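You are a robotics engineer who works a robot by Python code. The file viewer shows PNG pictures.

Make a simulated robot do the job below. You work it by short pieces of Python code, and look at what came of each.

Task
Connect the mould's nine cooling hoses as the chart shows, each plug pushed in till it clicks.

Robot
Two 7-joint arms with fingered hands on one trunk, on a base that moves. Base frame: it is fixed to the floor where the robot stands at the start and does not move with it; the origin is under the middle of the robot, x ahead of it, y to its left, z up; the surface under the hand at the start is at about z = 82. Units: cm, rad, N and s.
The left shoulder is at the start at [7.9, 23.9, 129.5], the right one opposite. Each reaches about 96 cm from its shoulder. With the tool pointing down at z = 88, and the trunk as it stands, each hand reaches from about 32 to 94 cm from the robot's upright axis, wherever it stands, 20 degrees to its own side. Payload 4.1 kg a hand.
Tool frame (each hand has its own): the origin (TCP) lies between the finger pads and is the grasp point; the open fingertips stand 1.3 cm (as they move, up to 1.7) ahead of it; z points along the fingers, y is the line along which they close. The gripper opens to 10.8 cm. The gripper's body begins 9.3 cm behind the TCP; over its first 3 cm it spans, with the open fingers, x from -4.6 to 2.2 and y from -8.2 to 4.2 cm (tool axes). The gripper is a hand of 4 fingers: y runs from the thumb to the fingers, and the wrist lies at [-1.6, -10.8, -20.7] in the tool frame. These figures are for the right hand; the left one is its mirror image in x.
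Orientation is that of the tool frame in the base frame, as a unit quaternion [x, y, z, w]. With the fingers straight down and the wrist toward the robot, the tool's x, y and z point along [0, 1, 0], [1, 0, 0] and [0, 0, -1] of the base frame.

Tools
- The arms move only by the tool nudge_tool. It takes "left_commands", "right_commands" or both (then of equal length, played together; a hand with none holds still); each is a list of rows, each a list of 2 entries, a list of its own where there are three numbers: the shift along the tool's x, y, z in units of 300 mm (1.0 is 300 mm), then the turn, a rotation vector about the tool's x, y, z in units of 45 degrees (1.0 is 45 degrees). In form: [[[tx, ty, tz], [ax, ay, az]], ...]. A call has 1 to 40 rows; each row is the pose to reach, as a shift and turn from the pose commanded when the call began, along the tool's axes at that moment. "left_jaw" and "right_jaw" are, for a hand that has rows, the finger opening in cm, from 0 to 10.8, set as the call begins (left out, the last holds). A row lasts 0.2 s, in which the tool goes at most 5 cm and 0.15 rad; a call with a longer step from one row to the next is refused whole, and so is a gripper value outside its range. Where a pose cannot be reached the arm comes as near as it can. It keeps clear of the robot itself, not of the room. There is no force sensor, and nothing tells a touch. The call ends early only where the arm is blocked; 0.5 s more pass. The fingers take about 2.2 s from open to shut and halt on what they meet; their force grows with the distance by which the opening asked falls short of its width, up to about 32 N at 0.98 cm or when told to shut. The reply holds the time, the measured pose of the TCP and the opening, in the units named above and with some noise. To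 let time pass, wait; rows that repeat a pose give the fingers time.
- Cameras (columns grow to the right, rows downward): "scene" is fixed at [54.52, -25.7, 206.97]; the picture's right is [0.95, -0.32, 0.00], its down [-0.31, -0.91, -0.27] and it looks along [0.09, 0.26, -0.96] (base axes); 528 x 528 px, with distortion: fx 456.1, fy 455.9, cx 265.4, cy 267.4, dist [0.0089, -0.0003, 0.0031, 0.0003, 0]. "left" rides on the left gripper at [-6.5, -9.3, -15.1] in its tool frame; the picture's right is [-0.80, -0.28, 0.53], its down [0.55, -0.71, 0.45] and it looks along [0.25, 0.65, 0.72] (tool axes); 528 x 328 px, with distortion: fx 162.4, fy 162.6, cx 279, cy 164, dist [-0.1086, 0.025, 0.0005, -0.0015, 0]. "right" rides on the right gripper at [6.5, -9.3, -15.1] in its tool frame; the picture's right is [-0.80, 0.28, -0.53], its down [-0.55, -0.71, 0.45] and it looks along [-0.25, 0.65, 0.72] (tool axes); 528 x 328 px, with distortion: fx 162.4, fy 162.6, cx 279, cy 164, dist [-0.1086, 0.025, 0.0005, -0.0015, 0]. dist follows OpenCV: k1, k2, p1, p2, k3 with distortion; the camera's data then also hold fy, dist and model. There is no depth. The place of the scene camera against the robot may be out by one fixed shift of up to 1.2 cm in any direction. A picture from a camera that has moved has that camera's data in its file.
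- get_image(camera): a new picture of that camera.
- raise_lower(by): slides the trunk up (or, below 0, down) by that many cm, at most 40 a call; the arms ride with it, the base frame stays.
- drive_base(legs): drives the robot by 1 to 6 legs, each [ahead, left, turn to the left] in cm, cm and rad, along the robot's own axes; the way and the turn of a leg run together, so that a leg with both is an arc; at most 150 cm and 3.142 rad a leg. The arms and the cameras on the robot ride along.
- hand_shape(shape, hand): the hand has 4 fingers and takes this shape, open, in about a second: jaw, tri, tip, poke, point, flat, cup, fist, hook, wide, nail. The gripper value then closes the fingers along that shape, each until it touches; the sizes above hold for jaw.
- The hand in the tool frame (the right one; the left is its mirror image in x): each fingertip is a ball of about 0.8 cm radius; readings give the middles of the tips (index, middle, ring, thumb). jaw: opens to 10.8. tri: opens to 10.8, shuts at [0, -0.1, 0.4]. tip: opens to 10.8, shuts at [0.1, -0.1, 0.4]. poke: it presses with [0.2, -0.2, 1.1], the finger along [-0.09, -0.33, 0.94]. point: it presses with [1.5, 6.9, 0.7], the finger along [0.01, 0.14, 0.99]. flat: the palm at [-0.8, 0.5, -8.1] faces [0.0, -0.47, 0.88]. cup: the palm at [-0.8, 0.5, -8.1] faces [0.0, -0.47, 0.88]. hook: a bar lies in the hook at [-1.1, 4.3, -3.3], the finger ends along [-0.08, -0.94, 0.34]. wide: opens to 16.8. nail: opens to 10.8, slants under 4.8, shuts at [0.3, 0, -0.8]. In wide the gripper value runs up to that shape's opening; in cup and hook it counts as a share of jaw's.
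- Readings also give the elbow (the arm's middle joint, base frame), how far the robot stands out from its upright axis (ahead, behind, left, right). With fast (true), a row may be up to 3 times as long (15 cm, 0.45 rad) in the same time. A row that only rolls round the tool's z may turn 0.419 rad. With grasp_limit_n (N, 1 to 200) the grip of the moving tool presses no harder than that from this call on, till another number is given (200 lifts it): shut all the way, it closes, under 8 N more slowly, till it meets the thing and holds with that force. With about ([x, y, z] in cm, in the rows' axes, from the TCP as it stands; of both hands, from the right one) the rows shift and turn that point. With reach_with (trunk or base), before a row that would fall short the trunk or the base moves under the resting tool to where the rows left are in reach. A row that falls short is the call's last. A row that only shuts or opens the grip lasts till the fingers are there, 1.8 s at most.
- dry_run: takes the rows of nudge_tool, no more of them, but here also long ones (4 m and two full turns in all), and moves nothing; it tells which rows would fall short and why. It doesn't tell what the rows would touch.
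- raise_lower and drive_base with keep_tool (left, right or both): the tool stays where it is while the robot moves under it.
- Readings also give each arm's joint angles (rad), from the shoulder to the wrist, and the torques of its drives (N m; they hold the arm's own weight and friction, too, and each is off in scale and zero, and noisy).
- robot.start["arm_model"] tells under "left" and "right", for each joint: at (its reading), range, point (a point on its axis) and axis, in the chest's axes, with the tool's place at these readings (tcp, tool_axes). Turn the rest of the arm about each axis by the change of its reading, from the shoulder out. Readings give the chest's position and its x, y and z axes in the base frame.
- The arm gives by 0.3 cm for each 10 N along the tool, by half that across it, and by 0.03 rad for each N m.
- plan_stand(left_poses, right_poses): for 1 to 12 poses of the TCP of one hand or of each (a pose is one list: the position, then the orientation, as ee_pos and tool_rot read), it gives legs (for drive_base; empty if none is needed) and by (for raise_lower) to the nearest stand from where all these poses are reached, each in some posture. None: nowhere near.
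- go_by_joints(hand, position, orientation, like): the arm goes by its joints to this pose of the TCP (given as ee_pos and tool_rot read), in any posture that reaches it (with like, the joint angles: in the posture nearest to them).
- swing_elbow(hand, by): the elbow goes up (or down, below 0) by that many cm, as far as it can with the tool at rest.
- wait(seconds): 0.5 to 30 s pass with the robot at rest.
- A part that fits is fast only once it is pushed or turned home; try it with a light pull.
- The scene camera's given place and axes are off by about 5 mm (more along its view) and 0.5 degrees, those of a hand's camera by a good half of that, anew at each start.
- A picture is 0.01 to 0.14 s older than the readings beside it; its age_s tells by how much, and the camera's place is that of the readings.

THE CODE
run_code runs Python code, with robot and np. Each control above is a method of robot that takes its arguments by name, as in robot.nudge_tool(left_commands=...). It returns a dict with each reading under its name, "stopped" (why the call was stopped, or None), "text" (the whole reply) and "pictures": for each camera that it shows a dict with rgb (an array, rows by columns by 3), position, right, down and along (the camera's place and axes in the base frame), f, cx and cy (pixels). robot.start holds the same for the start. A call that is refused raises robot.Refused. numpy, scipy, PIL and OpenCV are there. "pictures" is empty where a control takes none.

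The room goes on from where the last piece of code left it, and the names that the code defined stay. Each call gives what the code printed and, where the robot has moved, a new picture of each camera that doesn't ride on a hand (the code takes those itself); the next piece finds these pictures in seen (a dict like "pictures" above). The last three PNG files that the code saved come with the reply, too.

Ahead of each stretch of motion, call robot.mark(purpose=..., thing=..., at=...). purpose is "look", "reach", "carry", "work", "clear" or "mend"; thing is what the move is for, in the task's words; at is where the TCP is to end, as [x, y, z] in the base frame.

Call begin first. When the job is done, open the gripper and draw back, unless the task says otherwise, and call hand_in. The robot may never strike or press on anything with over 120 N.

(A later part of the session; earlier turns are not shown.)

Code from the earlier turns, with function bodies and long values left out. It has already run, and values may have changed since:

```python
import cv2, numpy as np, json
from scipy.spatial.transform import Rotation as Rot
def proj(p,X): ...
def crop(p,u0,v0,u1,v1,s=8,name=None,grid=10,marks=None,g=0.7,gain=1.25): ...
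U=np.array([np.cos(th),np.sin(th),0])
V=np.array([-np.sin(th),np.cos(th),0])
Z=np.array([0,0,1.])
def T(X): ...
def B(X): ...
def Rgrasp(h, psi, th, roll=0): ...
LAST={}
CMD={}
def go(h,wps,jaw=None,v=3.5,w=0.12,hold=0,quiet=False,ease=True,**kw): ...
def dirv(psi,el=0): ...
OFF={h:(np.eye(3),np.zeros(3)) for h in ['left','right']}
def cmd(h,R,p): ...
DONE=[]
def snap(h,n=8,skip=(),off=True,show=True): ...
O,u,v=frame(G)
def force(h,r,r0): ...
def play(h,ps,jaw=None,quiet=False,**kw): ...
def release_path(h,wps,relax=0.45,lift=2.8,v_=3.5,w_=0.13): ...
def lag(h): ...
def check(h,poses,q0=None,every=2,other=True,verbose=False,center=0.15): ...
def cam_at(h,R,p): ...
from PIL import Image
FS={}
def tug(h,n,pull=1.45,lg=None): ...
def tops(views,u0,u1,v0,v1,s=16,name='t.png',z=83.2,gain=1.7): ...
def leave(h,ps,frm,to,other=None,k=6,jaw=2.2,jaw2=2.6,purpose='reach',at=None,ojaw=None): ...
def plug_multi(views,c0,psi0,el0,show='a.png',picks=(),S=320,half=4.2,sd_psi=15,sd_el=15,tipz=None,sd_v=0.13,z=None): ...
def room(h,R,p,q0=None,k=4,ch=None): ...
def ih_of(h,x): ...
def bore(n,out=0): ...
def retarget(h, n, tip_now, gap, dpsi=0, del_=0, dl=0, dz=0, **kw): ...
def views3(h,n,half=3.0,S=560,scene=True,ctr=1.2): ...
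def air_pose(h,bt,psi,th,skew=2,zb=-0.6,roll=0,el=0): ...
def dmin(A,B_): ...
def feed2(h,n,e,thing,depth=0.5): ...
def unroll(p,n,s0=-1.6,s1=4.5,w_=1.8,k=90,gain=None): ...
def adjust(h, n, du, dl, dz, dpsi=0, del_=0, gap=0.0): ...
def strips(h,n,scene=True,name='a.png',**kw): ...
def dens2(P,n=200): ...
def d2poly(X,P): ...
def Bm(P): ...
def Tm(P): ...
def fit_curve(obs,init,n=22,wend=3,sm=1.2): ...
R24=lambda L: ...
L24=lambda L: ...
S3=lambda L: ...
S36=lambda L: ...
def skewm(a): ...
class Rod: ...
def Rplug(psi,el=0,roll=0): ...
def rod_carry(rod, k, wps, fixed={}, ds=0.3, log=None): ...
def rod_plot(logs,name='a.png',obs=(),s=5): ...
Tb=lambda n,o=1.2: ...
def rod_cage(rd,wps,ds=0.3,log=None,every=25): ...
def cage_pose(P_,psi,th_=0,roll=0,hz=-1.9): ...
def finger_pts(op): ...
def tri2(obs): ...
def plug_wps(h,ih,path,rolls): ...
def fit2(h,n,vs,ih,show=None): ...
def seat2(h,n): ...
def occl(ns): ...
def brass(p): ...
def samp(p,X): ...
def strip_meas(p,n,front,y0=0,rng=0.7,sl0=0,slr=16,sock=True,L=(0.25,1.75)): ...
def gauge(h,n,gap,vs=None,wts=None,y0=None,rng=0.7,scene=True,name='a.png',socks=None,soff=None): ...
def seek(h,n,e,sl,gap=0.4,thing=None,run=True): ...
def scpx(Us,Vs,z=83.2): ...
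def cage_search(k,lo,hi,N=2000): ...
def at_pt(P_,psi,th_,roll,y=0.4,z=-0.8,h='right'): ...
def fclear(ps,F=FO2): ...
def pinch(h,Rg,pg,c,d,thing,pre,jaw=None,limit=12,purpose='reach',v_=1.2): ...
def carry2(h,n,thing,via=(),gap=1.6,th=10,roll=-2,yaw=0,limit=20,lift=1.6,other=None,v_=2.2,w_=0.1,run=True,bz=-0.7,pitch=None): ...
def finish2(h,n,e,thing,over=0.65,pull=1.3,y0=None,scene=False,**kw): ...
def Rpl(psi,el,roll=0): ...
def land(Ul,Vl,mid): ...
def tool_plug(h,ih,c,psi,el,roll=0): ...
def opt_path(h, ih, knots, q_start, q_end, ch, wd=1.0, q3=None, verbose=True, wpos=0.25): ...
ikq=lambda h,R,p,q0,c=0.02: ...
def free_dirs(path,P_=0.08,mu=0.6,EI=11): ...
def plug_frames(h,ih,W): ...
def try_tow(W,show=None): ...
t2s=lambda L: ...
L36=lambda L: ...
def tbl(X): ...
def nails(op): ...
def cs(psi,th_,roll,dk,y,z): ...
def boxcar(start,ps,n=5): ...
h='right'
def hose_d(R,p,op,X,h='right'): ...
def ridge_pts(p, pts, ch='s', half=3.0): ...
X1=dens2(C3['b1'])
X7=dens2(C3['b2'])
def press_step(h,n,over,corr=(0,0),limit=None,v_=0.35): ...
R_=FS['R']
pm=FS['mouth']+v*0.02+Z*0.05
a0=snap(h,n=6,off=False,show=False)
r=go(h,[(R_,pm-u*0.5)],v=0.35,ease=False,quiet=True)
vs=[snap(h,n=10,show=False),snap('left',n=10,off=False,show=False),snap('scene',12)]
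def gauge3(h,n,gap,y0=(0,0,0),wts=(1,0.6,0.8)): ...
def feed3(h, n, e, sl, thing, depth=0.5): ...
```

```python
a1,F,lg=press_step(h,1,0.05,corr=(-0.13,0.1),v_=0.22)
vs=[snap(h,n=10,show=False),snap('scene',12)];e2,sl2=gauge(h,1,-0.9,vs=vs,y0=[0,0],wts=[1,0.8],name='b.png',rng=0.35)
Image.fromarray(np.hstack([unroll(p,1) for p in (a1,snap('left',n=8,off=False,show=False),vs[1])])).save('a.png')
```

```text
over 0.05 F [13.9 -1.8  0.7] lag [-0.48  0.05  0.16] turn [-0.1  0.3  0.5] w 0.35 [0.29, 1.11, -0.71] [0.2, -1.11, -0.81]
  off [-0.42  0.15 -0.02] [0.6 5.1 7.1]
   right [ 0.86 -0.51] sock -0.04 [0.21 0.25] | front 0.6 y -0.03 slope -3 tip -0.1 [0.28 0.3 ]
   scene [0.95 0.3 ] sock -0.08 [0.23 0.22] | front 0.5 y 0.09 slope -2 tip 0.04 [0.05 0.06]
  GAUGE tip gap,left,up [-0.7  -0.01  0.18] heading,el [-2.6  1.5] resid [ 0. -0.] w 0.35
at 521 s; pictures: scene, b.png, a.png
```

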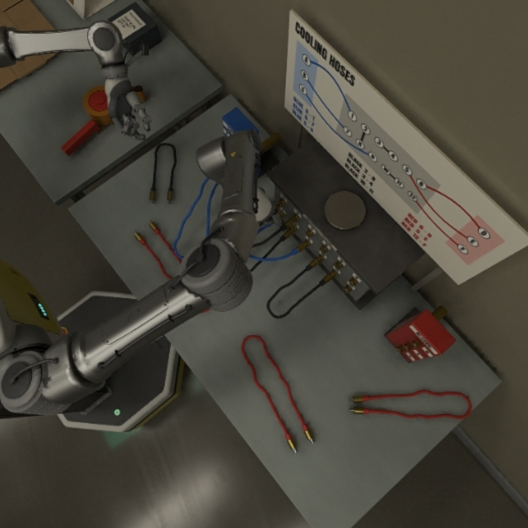

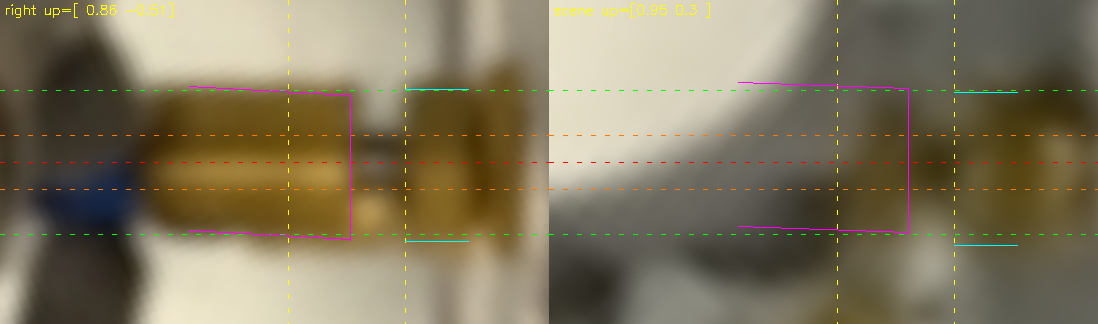

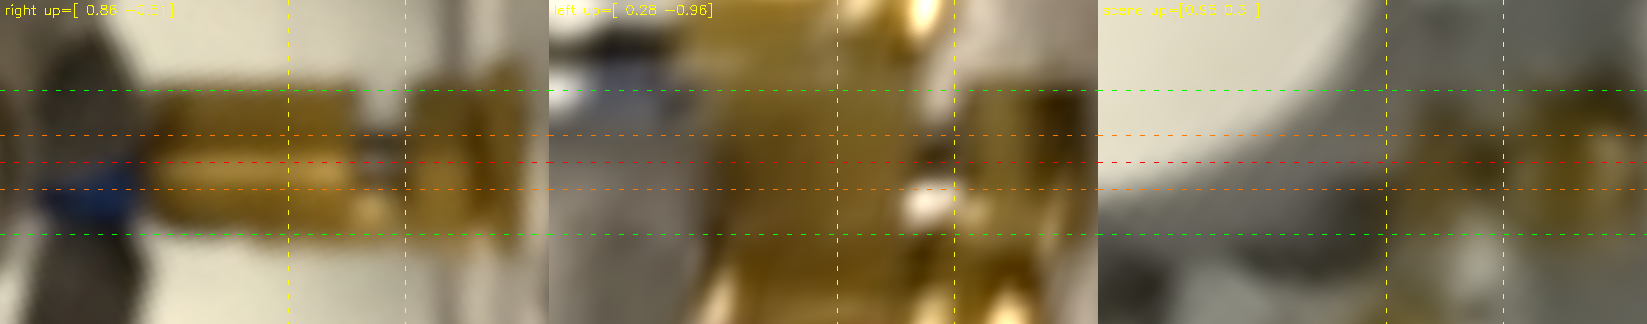

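```python
a1,F,lg=press_step(h,1,1.12,corr=(-0.2,0.03),limit=28,v_=0.3)
Image.fromarray(np.hstack([unroll(p,1) for p in (a1,snap('left',n=8,off=False,show=False),snap('scene',8))])).save('a.png')
```

```text
over 1.12 F [31.9 -2.6 -1.5] lag [-1.09  0.14  0.15] turn [-0.   0.5  0.3] w 0.39 [0.29, 0.99, -0.76] [0.09, -1.16, -0.81]
at 523 s; pictures: scene, a.png
```

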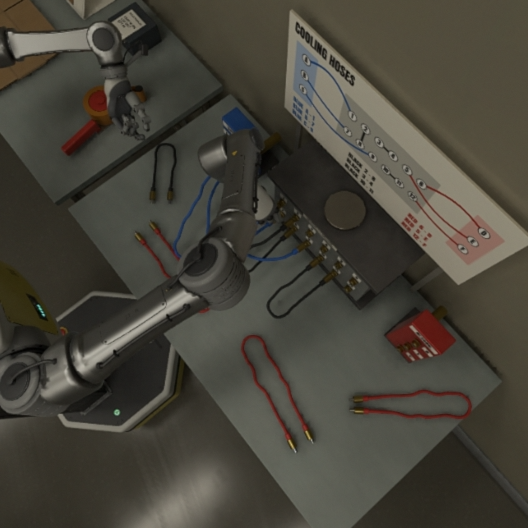

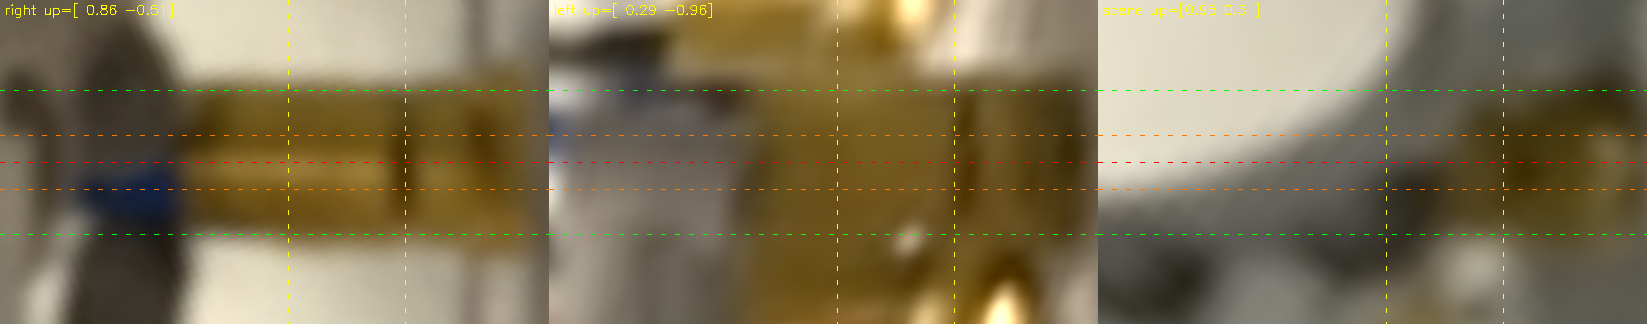

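```python
FS['seat']=snap('left',n=5,off=False,show=False)
ok=tug(h,1,1.75);vs=seat2(h,1);print(DONE)
sc=snap('scene',8);vr=snap('right',8);vl=snap('left',8,off=False,show=False)
crop(vr,150,130,400,328,s=4.5,name='b.png',gain=2.0,grid=20)
crop(vl,280,130,480,300,s=5.5,name='c.png',gain=1.6,grid=20)
```

```text
pull F [-10.1  -2.6  -3.8] lag [0.49 0.07 0.14] gave 0.17 w 0.4
LATCHED
[0.29, 0.99, -0.76] [0.27, -1.18, -0.78]
[11, 10, 8, 9, 2, 'C', 'B', 7, 1]
  right edges 0 20 mad 0.11 corr [0.04 0.05 0.01] [0.3 1.4 0.4] bias [ 0.   -0.43]
  off [ 0.55  0.2  -0.06] [-1.8 -5.1 -0. ]
at 524 s; pictures: scene, a.png, b.png, c.png
```

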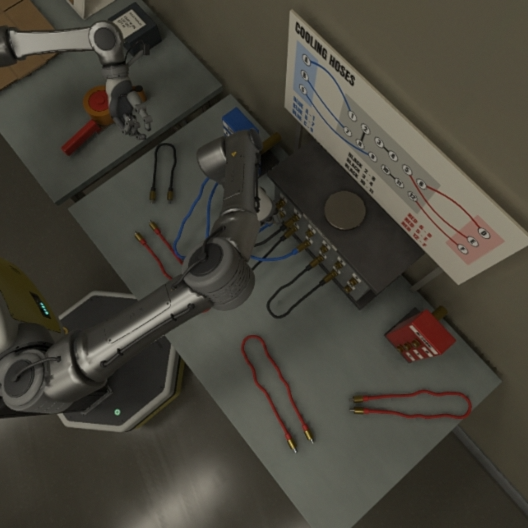

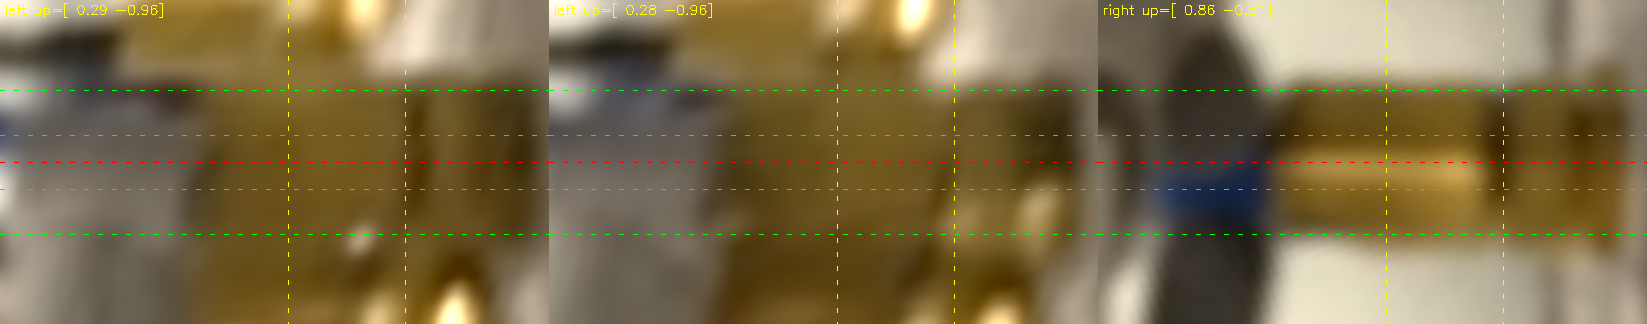

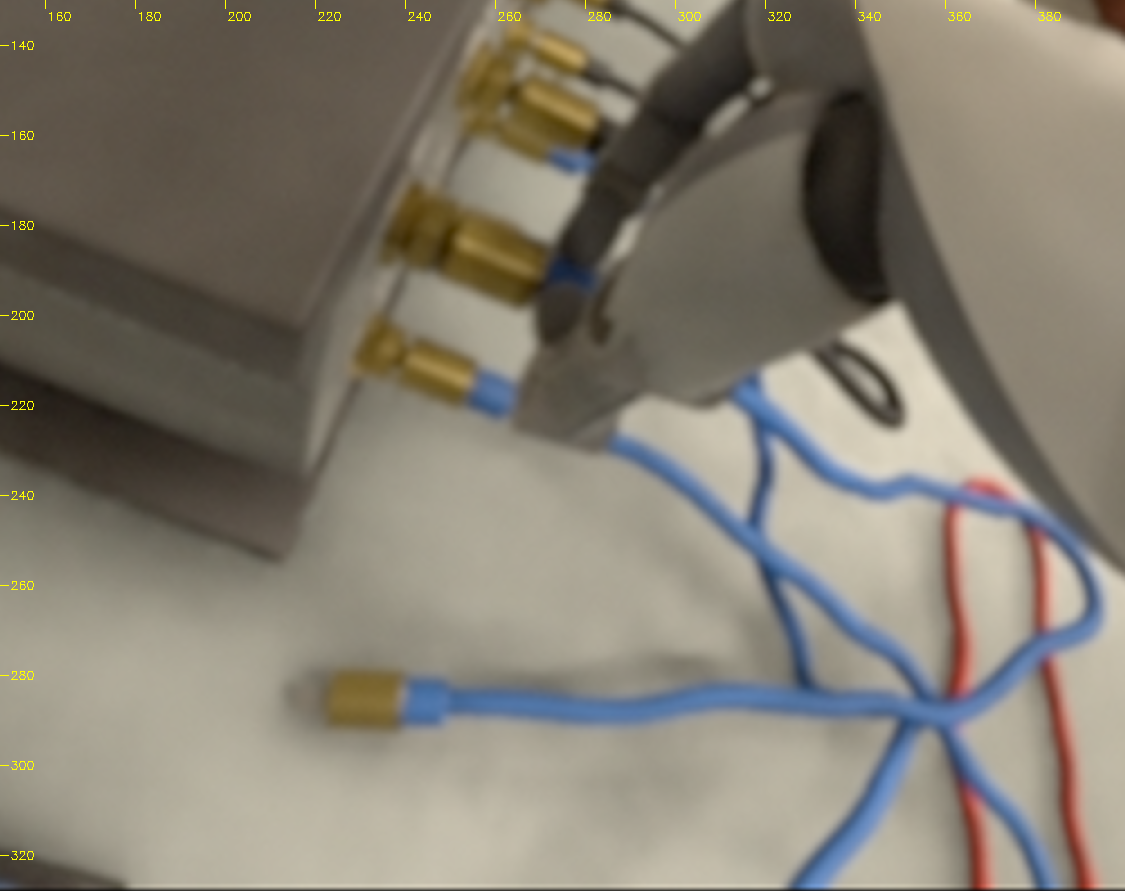

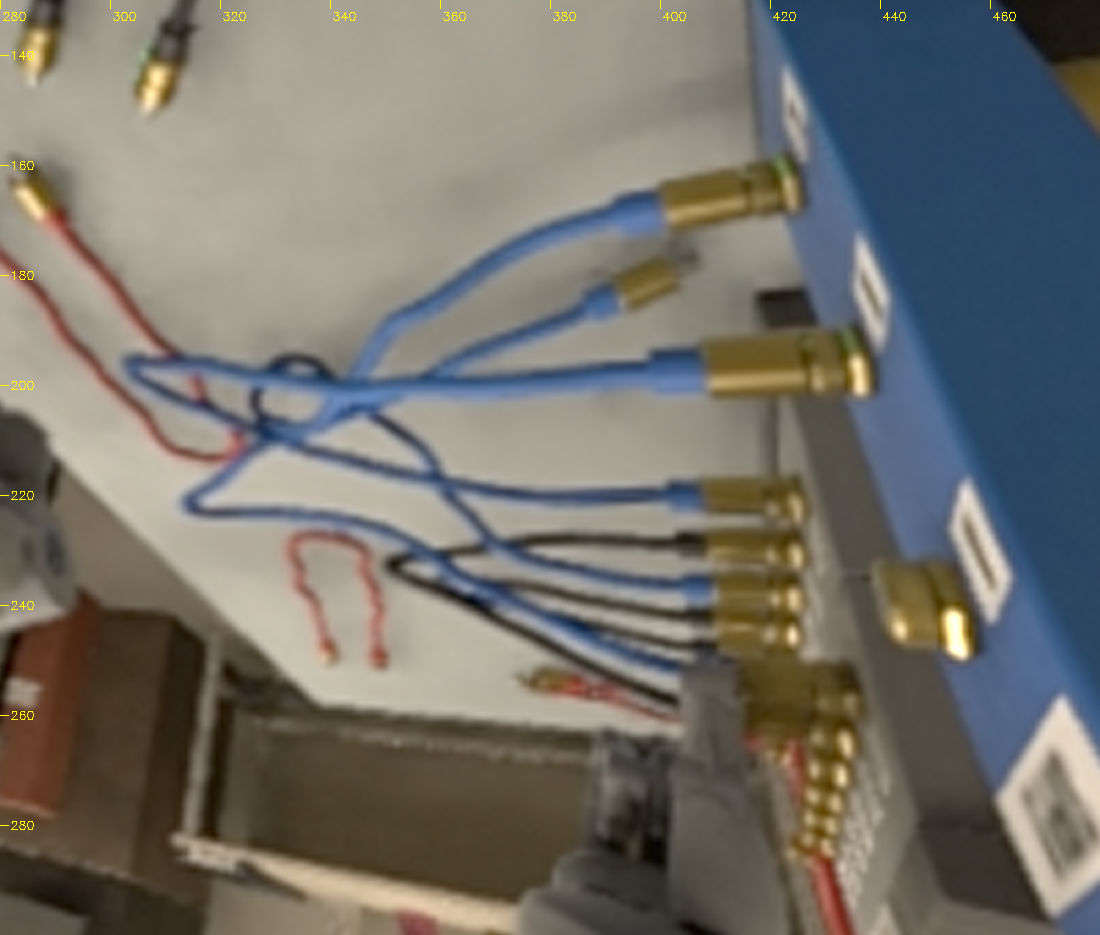

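```python
c0=tri2([(vr,(231,285)),(vl,(398,181.5))]);print(c0)
cL=plug_multi([vr,vl],B(c0[0]),18,-8,show='a.png',tipz=82.92,S=400)
c,psi,el=cL;bt=c-dirv(psi,el)*1.99
for th in (10,14,18):
  for roll in (0,5,10):
    Rg,pg=air_pose('right',bt,psi,th,skew=2,zb=-0.72,roll=roll,el=el)
    print(th,roll,'b1',round(hose_d(Rg,pg,2.4,X1)-0.35,2),'b2',round(hose_d(Rg,pg,2.4,X7)-0.35,2),room('right',Rg,pg,k=5),T(pg).round(2))
```

```text
(array([72. ,  0.2, 83.5]), [[-0.1, -0.0], [-0.0, 0.0]])
plug [ 7.187e+01  2.400e-01  8.344e+01  1.336e+01 -1.224e+01 -2.000e-02] [22, 22] boot [70.01 -0.2  83.85] tip z 82.91 offs [-0.    0.02  0.02  0.  ]
10 0 b1 3.79 b2 3.05 (0.52, [(1.6, ('cam', 'sA')), (2.4, ('wrist', 'h_b2')), (3.0, ('w6', 'supply')), (3.8, ('bracket', 'sA')), (4.0, ('thenar', 'h_b1'))]) [70.   -0.28 83.13]
10 5 b1 4.26 b2 2.8 (0.57, [(1.5, ('cam', 'sA')), (2.5, ('w6', 'supply')), (3.4, ('mcp', 'h_b2')), (3.6, ('wrist', 'h_b2')), (3.8, ('bracket', 'sA'))]) [69.98 -0.22 83.12]
10 10 b1 4.69 b2 2.61 (0.61, [(2.1, ('cam', 'supply')), (2.6, ('w6', 'supply')), (2.8, ('mcp', 'h_b2')), (4.0, ('bracket', 'supply')), (4.0, ('pip', 'h_b2'))]) [69.97 -0.16 83.13]
14 0 b1 3.56 b2 2.95 (0.55, [(2.4, ('wrist', 'h_b2')), (2.6, ('cam', 'sA')), (3.9, ('thenar', 'h_b1')), (4.0, ('mcp', 'h_b2')), (4.0, ('pip', 'h_b2'))]) [70.05 -0.27 83.13]
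14 5 b1 4.06 b2 2.75 (0.59, [(2.6, ('cam', 'sA')), (3.3, ('mcp', 'h_b2')), (3.5, ('wrist', 'h_b2')), (3.7, ('w6', 'supply')), (4.0, ('pip', 'h_b2'))]) [70.03 -0.21 83.13]
14 10 b1 4.52 b2 2.62 (0.64, [(2.7, ('mcp', 'h_b2')), (3.1, ('cam', 'sA')), (3.6, ('w6', 'supply')), (3.8, ('wrist', 'h_b2')), (4.0, ('pip', 'h_b2'))]) [70.02 -0.15 83.13]
18 0 b1 3.32 b2 2.88 (0.56, [(2.2, ('wrist', 'h_b2')), (3.7, ('thenar', 'h_b1')), (3.8, ('cam', 'sA')), (3.8, ('mcp', 'h_b2')), (4.0, ('pip', 'h_b2'))]) [70.1  -0.26 83.14]
18 5 b1 3.84 b2 2.74 (0.61, [(3.2, ('mcp', 'h_b2')), (3.3, ('wrist', 'h_b2')), (3.7, ('cam', 'sA')), (3.9, ('pip', 'h_b2')), (4.1, ('thenar', 'h_b1'))]) [70.08 -0.2  83.13]
18 10 b1 4.32 b2 2.56 (0.66, [(2.6, ('mcp', 'h_b2')), (3.6, ('wrist', 'h_b2')), (4.0, ('pip', 'h_b2')), (4.1, ('cam', 'sA')), (4.6, ('thenar', 'h_b1'))]) [70.07 -0.14 83.13]
at 524 s; pictures: a.png
```

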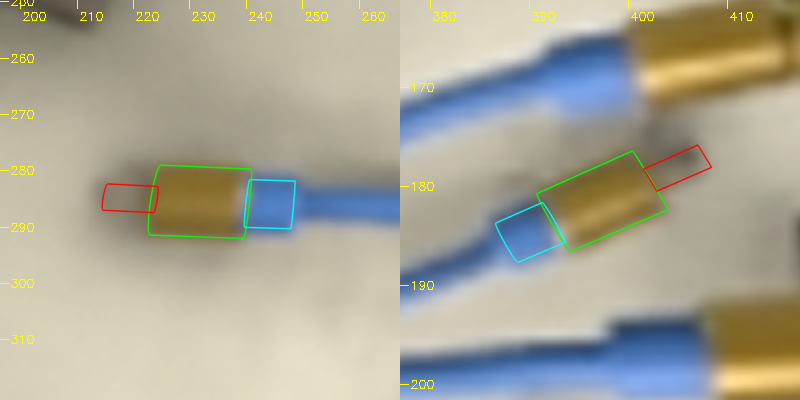

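```python
def off_reset(h,t=(0.12,0.04,-0.11)): OFF[h]=(np.eye(3),U*t[0]+V*t[1]+Z*t[2])
print(type(OFF[h]));off_reset(h)
Rg,pg=air_pose('right',bt,psi,10,skew=2,zb=-0.72,roll=2,el=el)
ps=release_path(h,[cmd(h,Rgrasp(h,4,12,2),B([69.3,-3.5,99.0])),cmd(h,Rg,B([68.6,-0.6,93.0])),cmd(h,Rg,pg-Rg[:,2]*3.4)],v_=3.0);check(h,ps)
X31=dens2([(72,-8.9,97.4),(64,-8.7,96),(56,-8,93),(48,-7,91)]);print([round(hose_d(a,b,2.3,X31)-0.35,1) for a,b in ps])
leave(h,ps,'blue hose A-1, plug in port 1','blue hose A-1, plug for port A',jaw=2.2,jaw2=2.4,at=pg)
vr=snap('right',8); vl=snap('left',8,off=False,show=False)
cL=plug_multi([vr,vl],cL[0],cL[1],cL[2],show='a.png',tipz=82.92,S=400)
crop(vl,280,130,480,300,s=5.5,name='c.png',gain=1.6,grid=20)
```

```text
<class 'tuple'>
rows 13 margin 0.36 ik err 0.0 q end [1.7, 0.42, -1.91, 1.24, -1.7, 1.45, -0.52]
   [(1.3, ('dip', 'p2'), 0), (1.3, ('mid', 'p2'), 0), (1.9, ('ring', 'h_k2'), 0), (1.9, ('thumbIP', 'p1'), 2), (2.0, ('pip', 'p2'), 2), (2.7, ('ring', 'h_b2'), 12), (2.8, ('cam', 'sA'), 12)]
[0.5, 0.5, 0.5, 0.8, 2.3, 1.8, 2.8, 2.8, 2.6, 3.0, 3.3, 3.8, 4.1]
right t 527.8 T [69.28 -0.45 86.27] err [-0.    0.05 -0.28] [-0.08  0.08 -0.34] [0. 2. 1.] w 2.45 tips [0.23, 2.1, -0.81] [-0.02, -2.0, -0.89] 
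  q [1.65, 0.44, -1.82, 1.25, -1.77, 1.52, -0.52] tau [23.32, 7.32, 6.82, -2.51, -0.1, 0.37, -0.11] chest z 118.64
  right edges 30 17 mad 0.13 corr [ 0.08 -0.14 -0.04] [-2.3 -0.1  0.3] bias [ 0.46 -0.44]
  off [-0.01 -0.02 -0.16] [ 2.3  3.2 -0.1]
plug [ 7.188e+01  1.400e-01  8.332e+01  1.123e+01 -8.790e+00  7.000e-02] [20, 22] boot [69.99 -0.23 83.62] tip z 82.94 offs [ 0.   -0.01 -0.    0.  ]
at 528 s; pictures: scene, a.png, c.png
```

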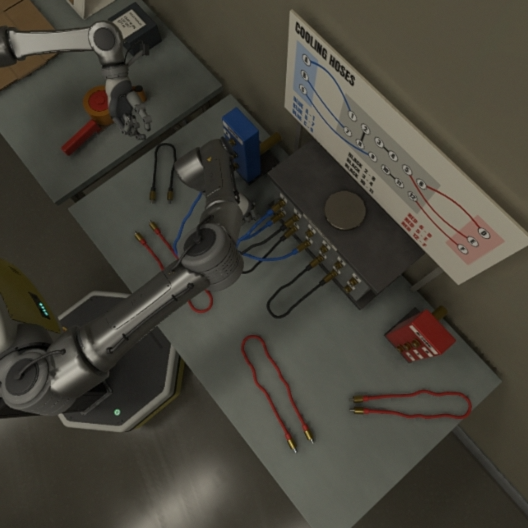

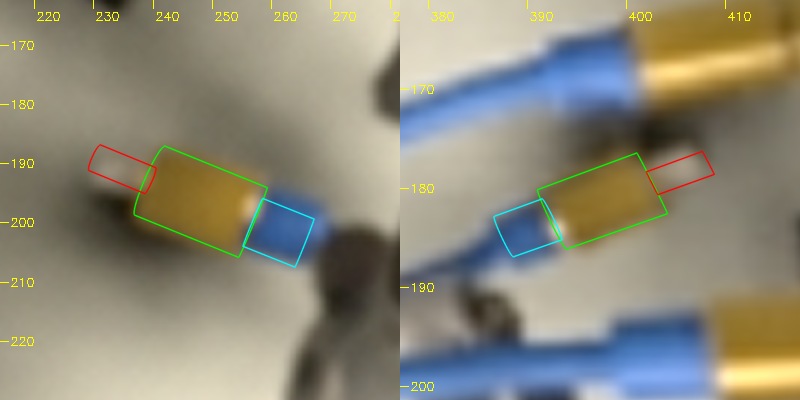

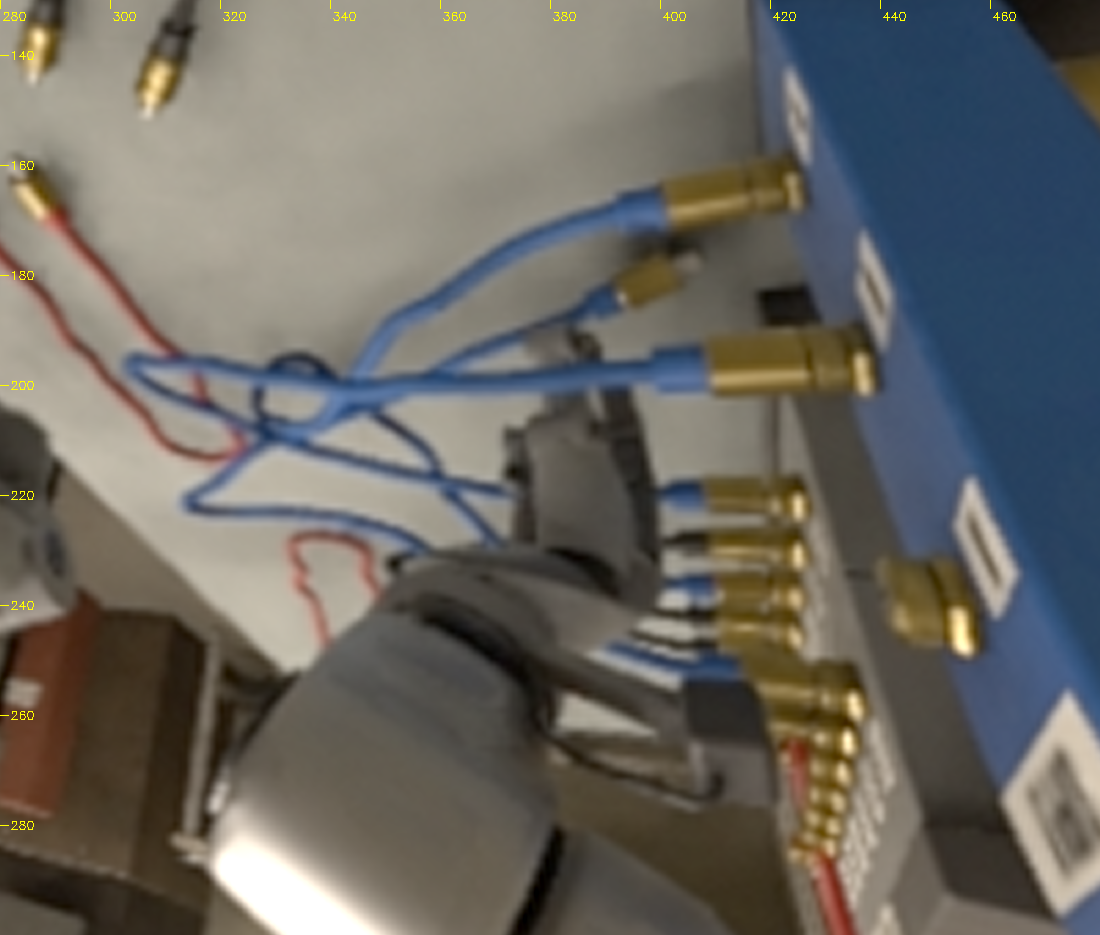

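```python
c=B([71.88,0.17,83.36]);psi,el=12,-10;d=dirv(psi,el);bt=c-d*1.99
Rg,pg=air_pose('right',bt,psi,10,skew=2,zb=-0.75,roll=1,el=el);print(T(bt))
b=pinch(h,Rg,pg,c,d,'blue hose A-1, plug for port A',pg-Rg[:,2]*1.8)
RL,pL=CMD['left'];camp=vl['position']
Rr=Rot.from_rotvec(-np.array(vl['right'])*np.radians(10)).as_matrix();oA=(Rr@RL,camp+Rr@(pL-camp)-Z*8.5+U*1.0);print(T(oA[1]),proj(cam_at('left',*oA),np.array([bore('A',0),bore('A',6),bore(1,0)])))
via=[cmd(h,Rgrasp(h,10,12),B([68.8,0.0,91.5])),cmd(h,Rgrasp(h,6,14),B([68.0,2.5,99.0])),cmd(h,Rgrasp(h,2,15),B([68.6,8.0,101.0]))]
ps=carry2(h,'A','',via,gap=1.6,th=15,roll=0,yaw=-2,run=False,bz=-0.8,other=[oA]);print([round(hose_d(a,b,1.0,X7)-0.35,1) for a,b in ps])
```

```text
[69.96305819 -0.23745856 83.70555987]
down F [ 0.2 -0.   0.6] [0.23, 2.1, -0.81] [-0.02, -2.0, -0.89]
true-aim [ 0.07 -0.04 -0.06]
shut w 1.03 [0.3, 1.27, -0.86] [0.19, -1.09, -0.92] F [-0.1  0.2 -0.1]
[60.3970876  24.65220792 97.04512392] [[437.16012621 281.61909246]
 [378.45582731 268.61113061]
 [419.03334827 263.29792908]]
rows 15 margins {'right': np.float64(0.28), 'left': np.float64(0.52)} ik 0.0 {'right': [1.9, 0.2, -1.9, 0.9, -1.5, 1.7, -0.5], 'left': [1.0, 1.1, -1.2, 1.3, -0.7, 1.4, -1.1]}
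  arms (10.3, (14, 'thumbIP', 'thenar')) [(1.3, ('r', 'cam', 'sA'), 0), (1.6, ('r', 'thumbIP', 'table'), 0), (1.9, ('r', 'dip', 'table'), 0), (2.0, ('r', 'mid', 'table'), 0), (2.2, ('r', 'ring', 'table'), 0), (2.7, ('r', 'w6', 'supply'), 0)]
  dry2: every row is in reach
[3.0, 3.0, 3.2, 3.3, 4.1, 5.0, 5.3, 5.6, 6.2, 6.7, 6.9, 7.0, 6.7, 6.3, 6.0]
at 531 s; pictures: scene, a.png
```

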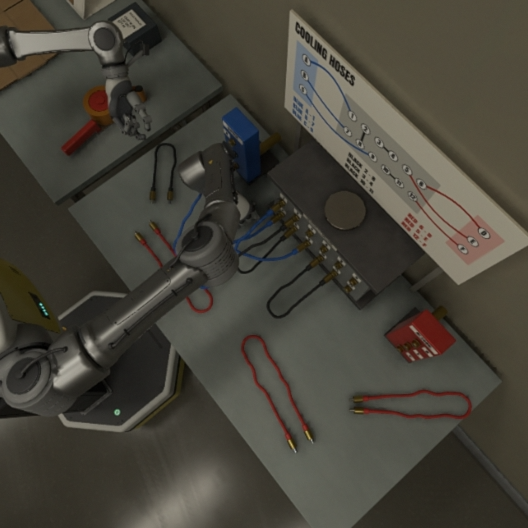

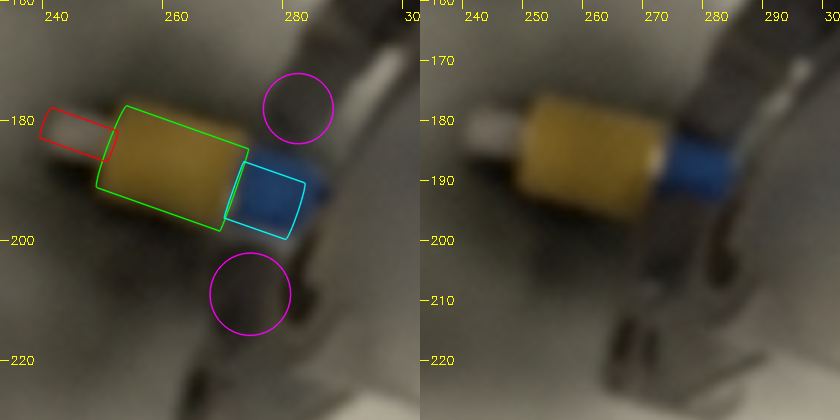

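```python
via=[cmd(h,Rgrasp(h,8,12),B([68.8,0.0,91.5])),cmd(h,Rgrasp(h,3,14),B([68.0,2.5,99.0])),cmd(h,Rgrasp(h,-2,15),B([68.6,8.0,101.0]))]
carry2(h,'A','blue hose A-1, plug for port A',via,gap=1.6,th=15,roll=0,yaw=-4,bz=-0.85,other=[oA],v_=2.0)
e,sl=gauge(h,'A',1.6,scene=False,y0=[0,0.2])
vr,vl=gauge.vs[:2]
crop(vr,150,100,380,300,s=4.5,name='b.png',gain=2.0,grid=20)
crop(vl,290,170,480,328,s=6,name='c.png',gain=1.6,grid=20)
```

```text
w 0.96 [0.3, 1.27, -0.86] [0.27, -1.13, -0.96]
  off [ 0.04  0.04 -0.29] [-3.6  3.6  2.6]
   right [ 0.85 -0.53] sock -0.04 [0.51 0.45] | front 2.82 y 0.04 slope 2 tip 0.09 [0.32 0.34]
   left [ 0.06 -1.  ] sock -0.08 [0.25 0.33] | front 2.68 y 0.36 slope -9 tip 0.15 [0.51 0.  ]
  GAUGE tip gap,left,up [ 1.42  0.01 -0.15] heading,el [8.3 9.5] resid [ 0. -0.] w 0.96
at 534 s; pictures: scene, a.png, b.png, c.png
```

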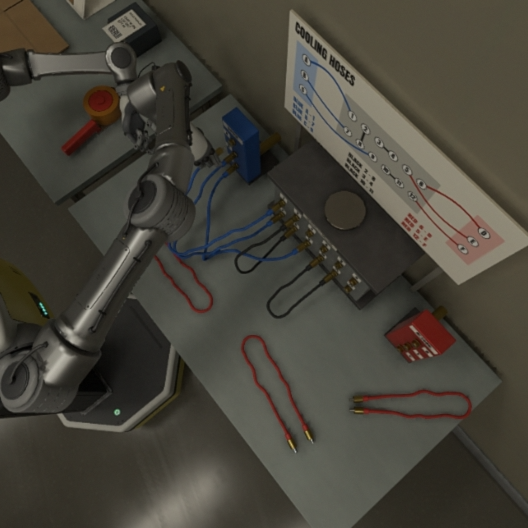

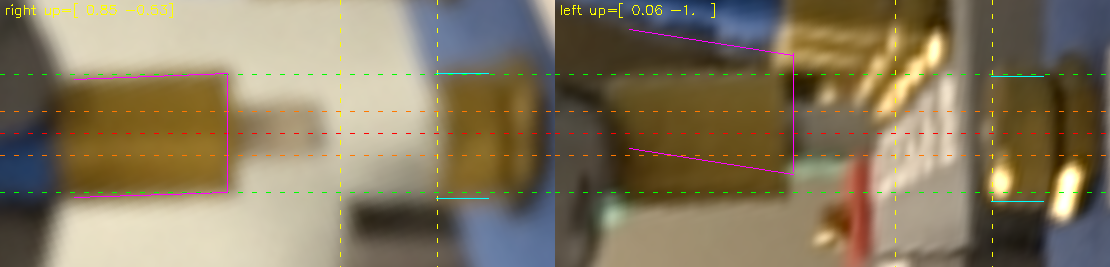

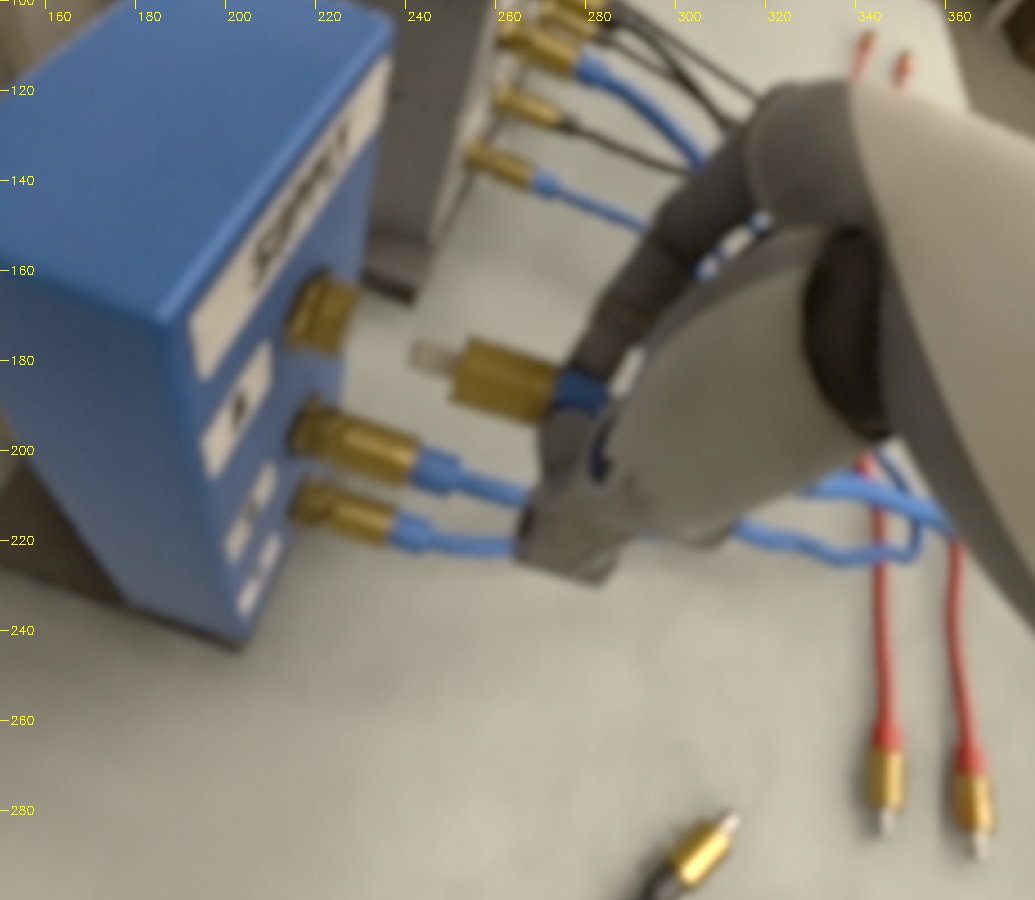

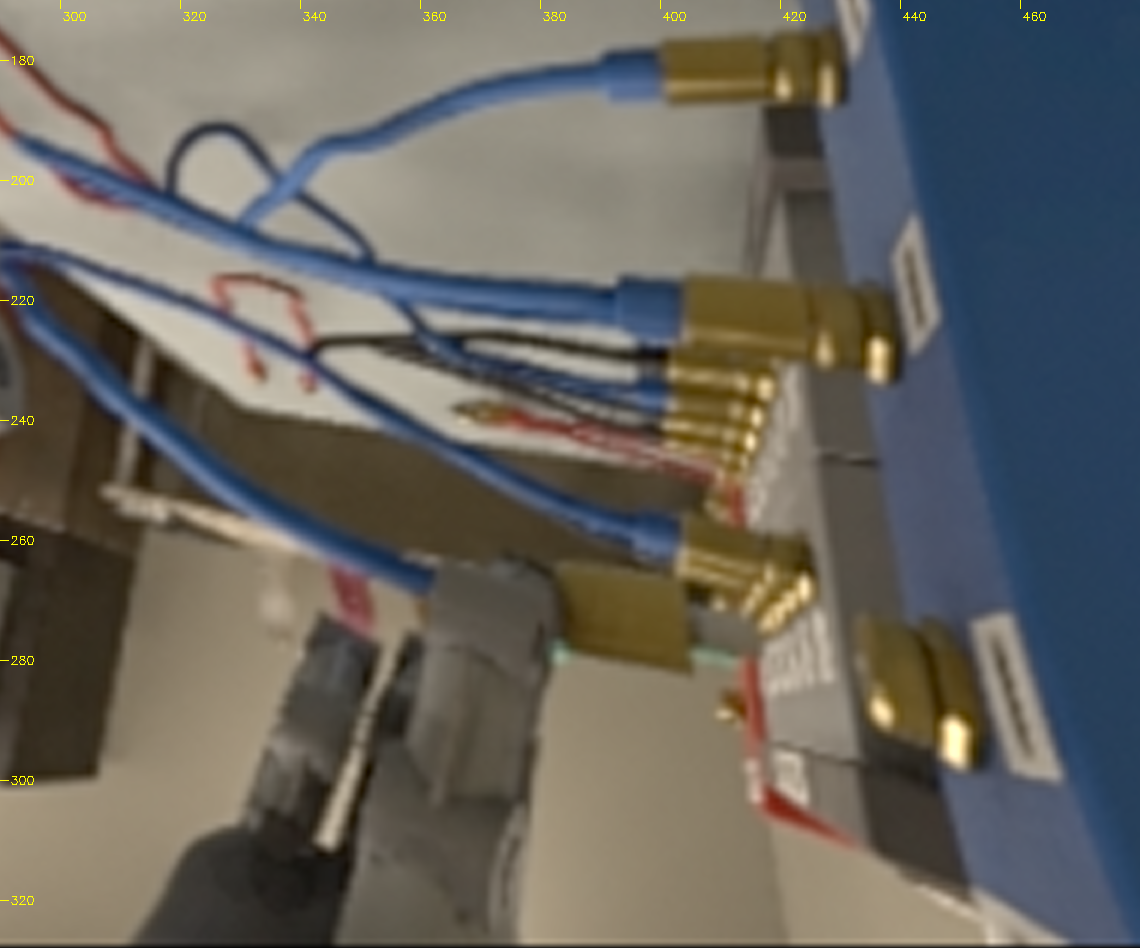

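```python
e,sl=gauge(h,'A',1.45,vs=gauge.vs,y0=[0,-0.1],rng=0.25,name='b.png')
assert abs(e[2]+0.07)<0.2 and abs(sl[1]+2.8)<3
seek(h,'A',e,sl,thing='blue hose A-1, plug for port A')
e,sl=gauge(h,'A',0.4,scene=False,y0=[0,-0.08],rng=0.3)
```

```text
right [ 0.85 -0.53] sock -0.04 [0.51 0.45] | front 2.81 y 0.05 slope 2 tip 0.1 [0.32 0.34]
   left [ 0.06 -1.  ] sock -0.08 [0.25 0.33] | front 2.79 y 0.17 slope 6 tip 0.31 [0.23 0.26]
  GAUGE tip gap,left,up [ 1.5  -0.08 -0.31] heading,el [-1.4 -6.1] resid [0. 0.] w 0.96
Traceback (most recent call last):
  File "code332", line 2, in <module>
    assert abs(e[2]+0.07)<0.2 and abs(sl[1]+2.8)<3
           ^^^^^^^^^^^^^^^^^^^^^^^^^^^^^^^^^^^^^^^
AssertionError
at 534 s; pictures: b.png
```

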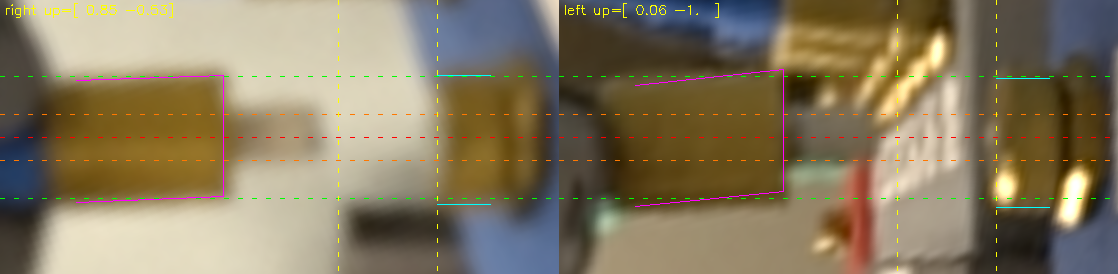

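```python
seek(h,'A',np.array([1.48,0.02,-0.14]),np.array([0.2,-3.5]),thing='blue hose A-1, plug for port A')
e,sl=gauge(h,'A',0.4,scene=False,y0=[0,-0.05],rng=0.3)
Image.fromarray(np.hstack([unroll(p,'A',s1=5.0,k=120) for p in gauge.vs])).save('b.png')
```

```text
seat clear [(2.7, 'dip', 'sA'), (3.04, 'thumbIP', 'sA'), (3.64, 'thenar', 'supply')] (0.25, [(2.7, ('dip', 'sA')), (3.0, ('thumbIP', 'sA'))])
  off [ 0.1   0.02 -0.32] [-4.   5.  -0.1]
   right [ 0.85 -0.53] sock 0.0 [0.51 0.4 ] | front 1.68 y -0.02 slope 1 tip 0.0 [0.33 0.34]
   left [ 0.06 -1.  ] sock -0.08 [0.26 0.34] | front 1.62 y 0.07 slope -1 tip 0.05 [0.14 0.22]
  GAUGE tip gap,left,up [ 0.36 -0.03 -0.05] heading,el [1.9 1.1] resid [0. 0.] w 0.96
at 536 s; pictures: scene, a.png, b.png
```

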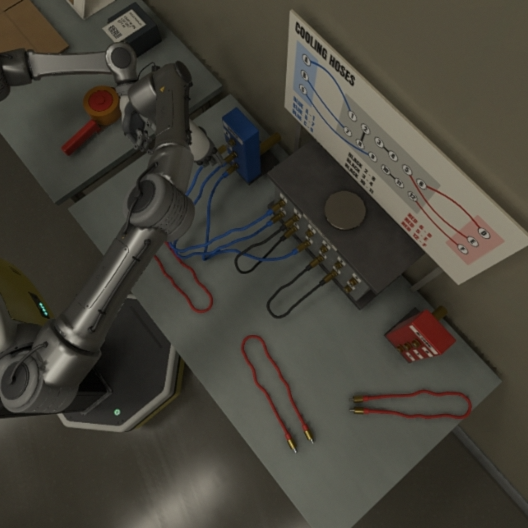

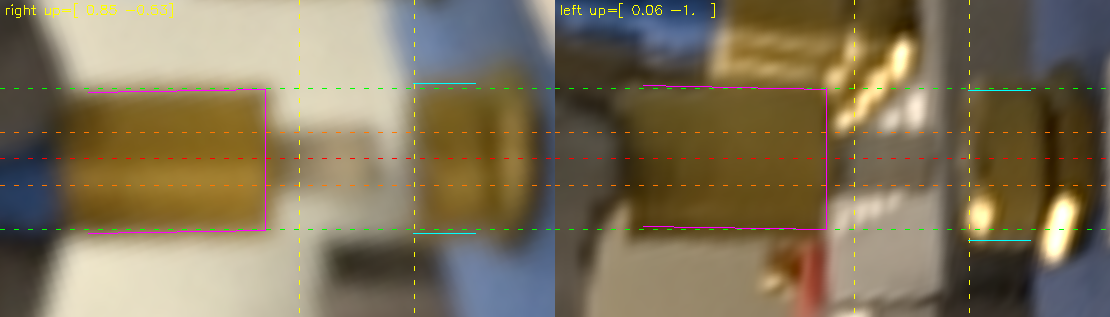

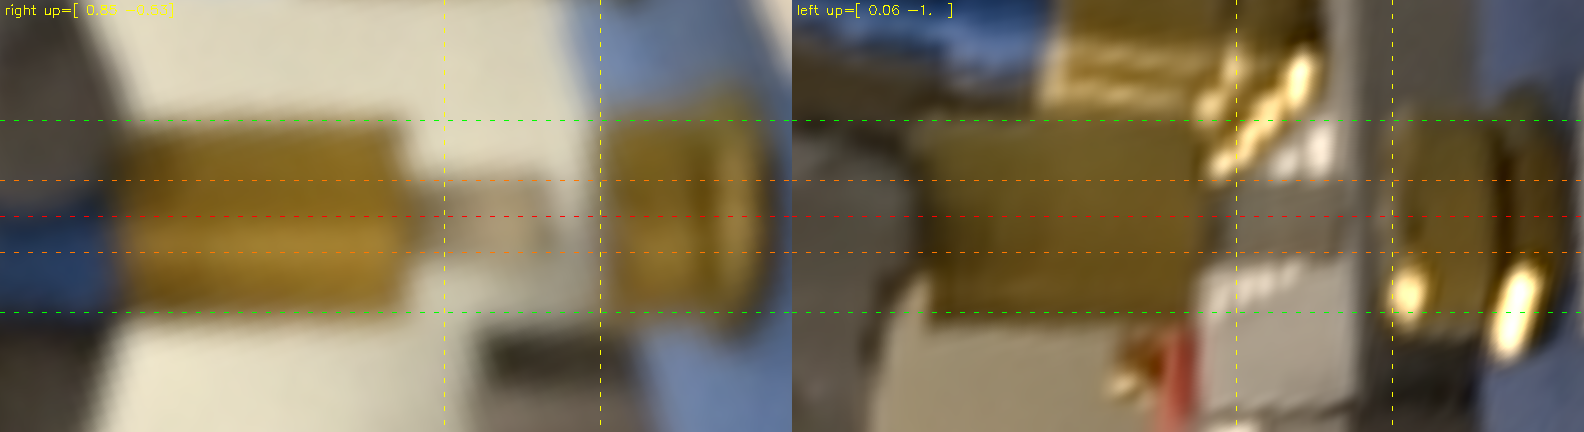

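```python
def home(h,n,e,sl,thing,over=0.8,corr=(-0.12,0.0),y0=None,scene=False,limit=26):
    F=feed3(h,n,e,sl,thing,0.5)
    a=snap(h,n=8,show=False,off=False);g=strip_meas(a,n,0.95,0 if y0 is None else y0,0.35,sock=True);print('front',round(g['front'],2),'y',round(g['y']-g['so'],2),'slope',g['sl'])
    if F[0]>6.5 or g['front']>1.12: Image.fromarray(unroll(a,n)).save('a.png');print('HALT: not sure it entered');return False
    sx=1 if h=='right' else -1;cr=(corr[0]*sx,corr[1])
    a1,F,lg=press_step(h,n,over,corr=cr,limit=limit,v_=0.33);short=-lg[0]-over;print('short of seat',round(short,2))
    oh='left' if h=='right' else 'right';FS['seat']=a1;FS['over']=over
    if short>0.17 or F[0]<12:
        Image.fromarray(np.hstack([unroll(p,n) for p in (a1,snap(oh,n=8,off=False,show=False))])).save('a.png');print('HALT after press');return False
    ok=tug(h,n,over+0.62);seat2(h,n);return ok
ok=home(h,'A',np.array([0.38,0.0,-0.01]),np.array([0.8,0.0]),'blue hose A-1, plug into port A');print(ok,DONE)
```

```text
feed F [ 4.7  0.3 -0.9] lag [-0.17 -0.04 -0.06] w 0.91
front 0.99 y -0.01 slope -1.0
over 0.8 F [17.8 -0.7  3. ] lag [-0.66  0.14 -0.05] turn [-0.2  0.1  0.3] w 0.9 [0.3, 1.27, -0.86] [0.24, -0.98, -0.85]
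short of seat -0.14
pull F [-10.9  -1.7   2.1] lag [ 0.46  0.06 -0.05] gave 0.31 w 0.84
LATCHED
[0.29, 1.14, -0.74] [0.24, -0.98, -0.85]
True [11, 10, 8, 9, 2, 'C', 'B', 7, 1, 'A']
at 541 s; pictures: scene, a.png
```

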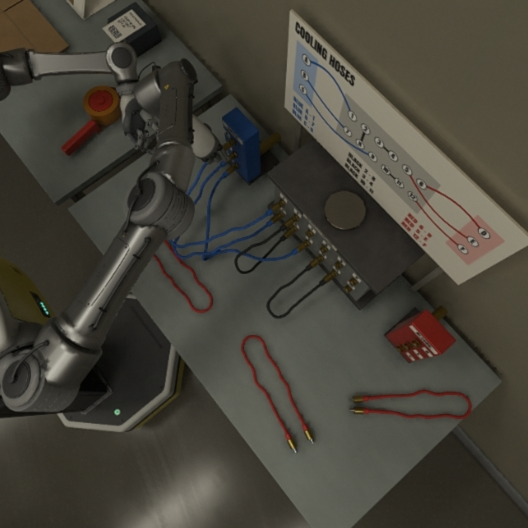

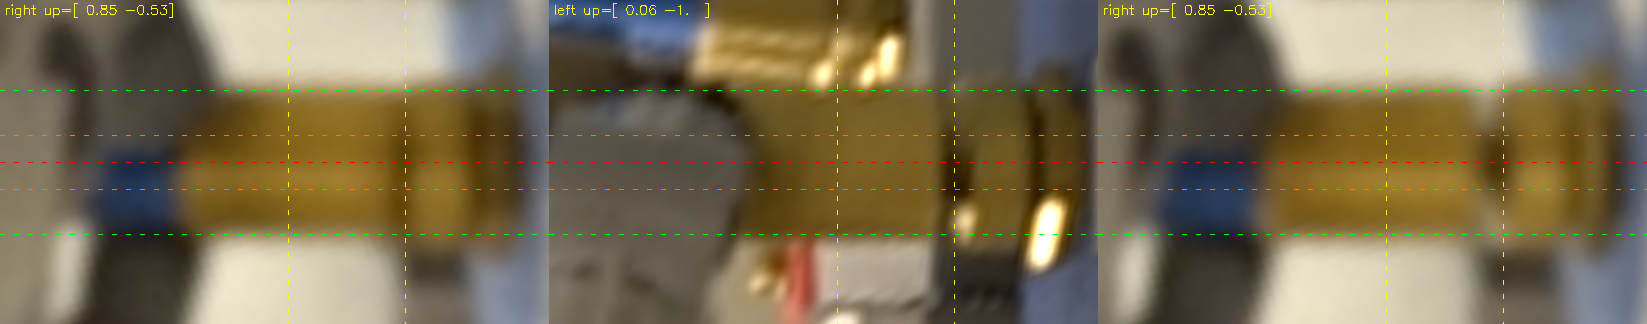

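```python
sc=snap('scene',10);vl=snap('left',8,off=False,show=False);vr=snap('right',8,off=False,show=False)
tops([sc],28,95,-85,45,s=9,name='a.png')
crop(vl,0,0,528,328,s=2.2,name='b.png',grid=40)
crop(vr,0,0,528,328,s=2.2,name='c.png',grid=40)
```

```text
at 541 s; pictures: a.png, b.png, c.png
```

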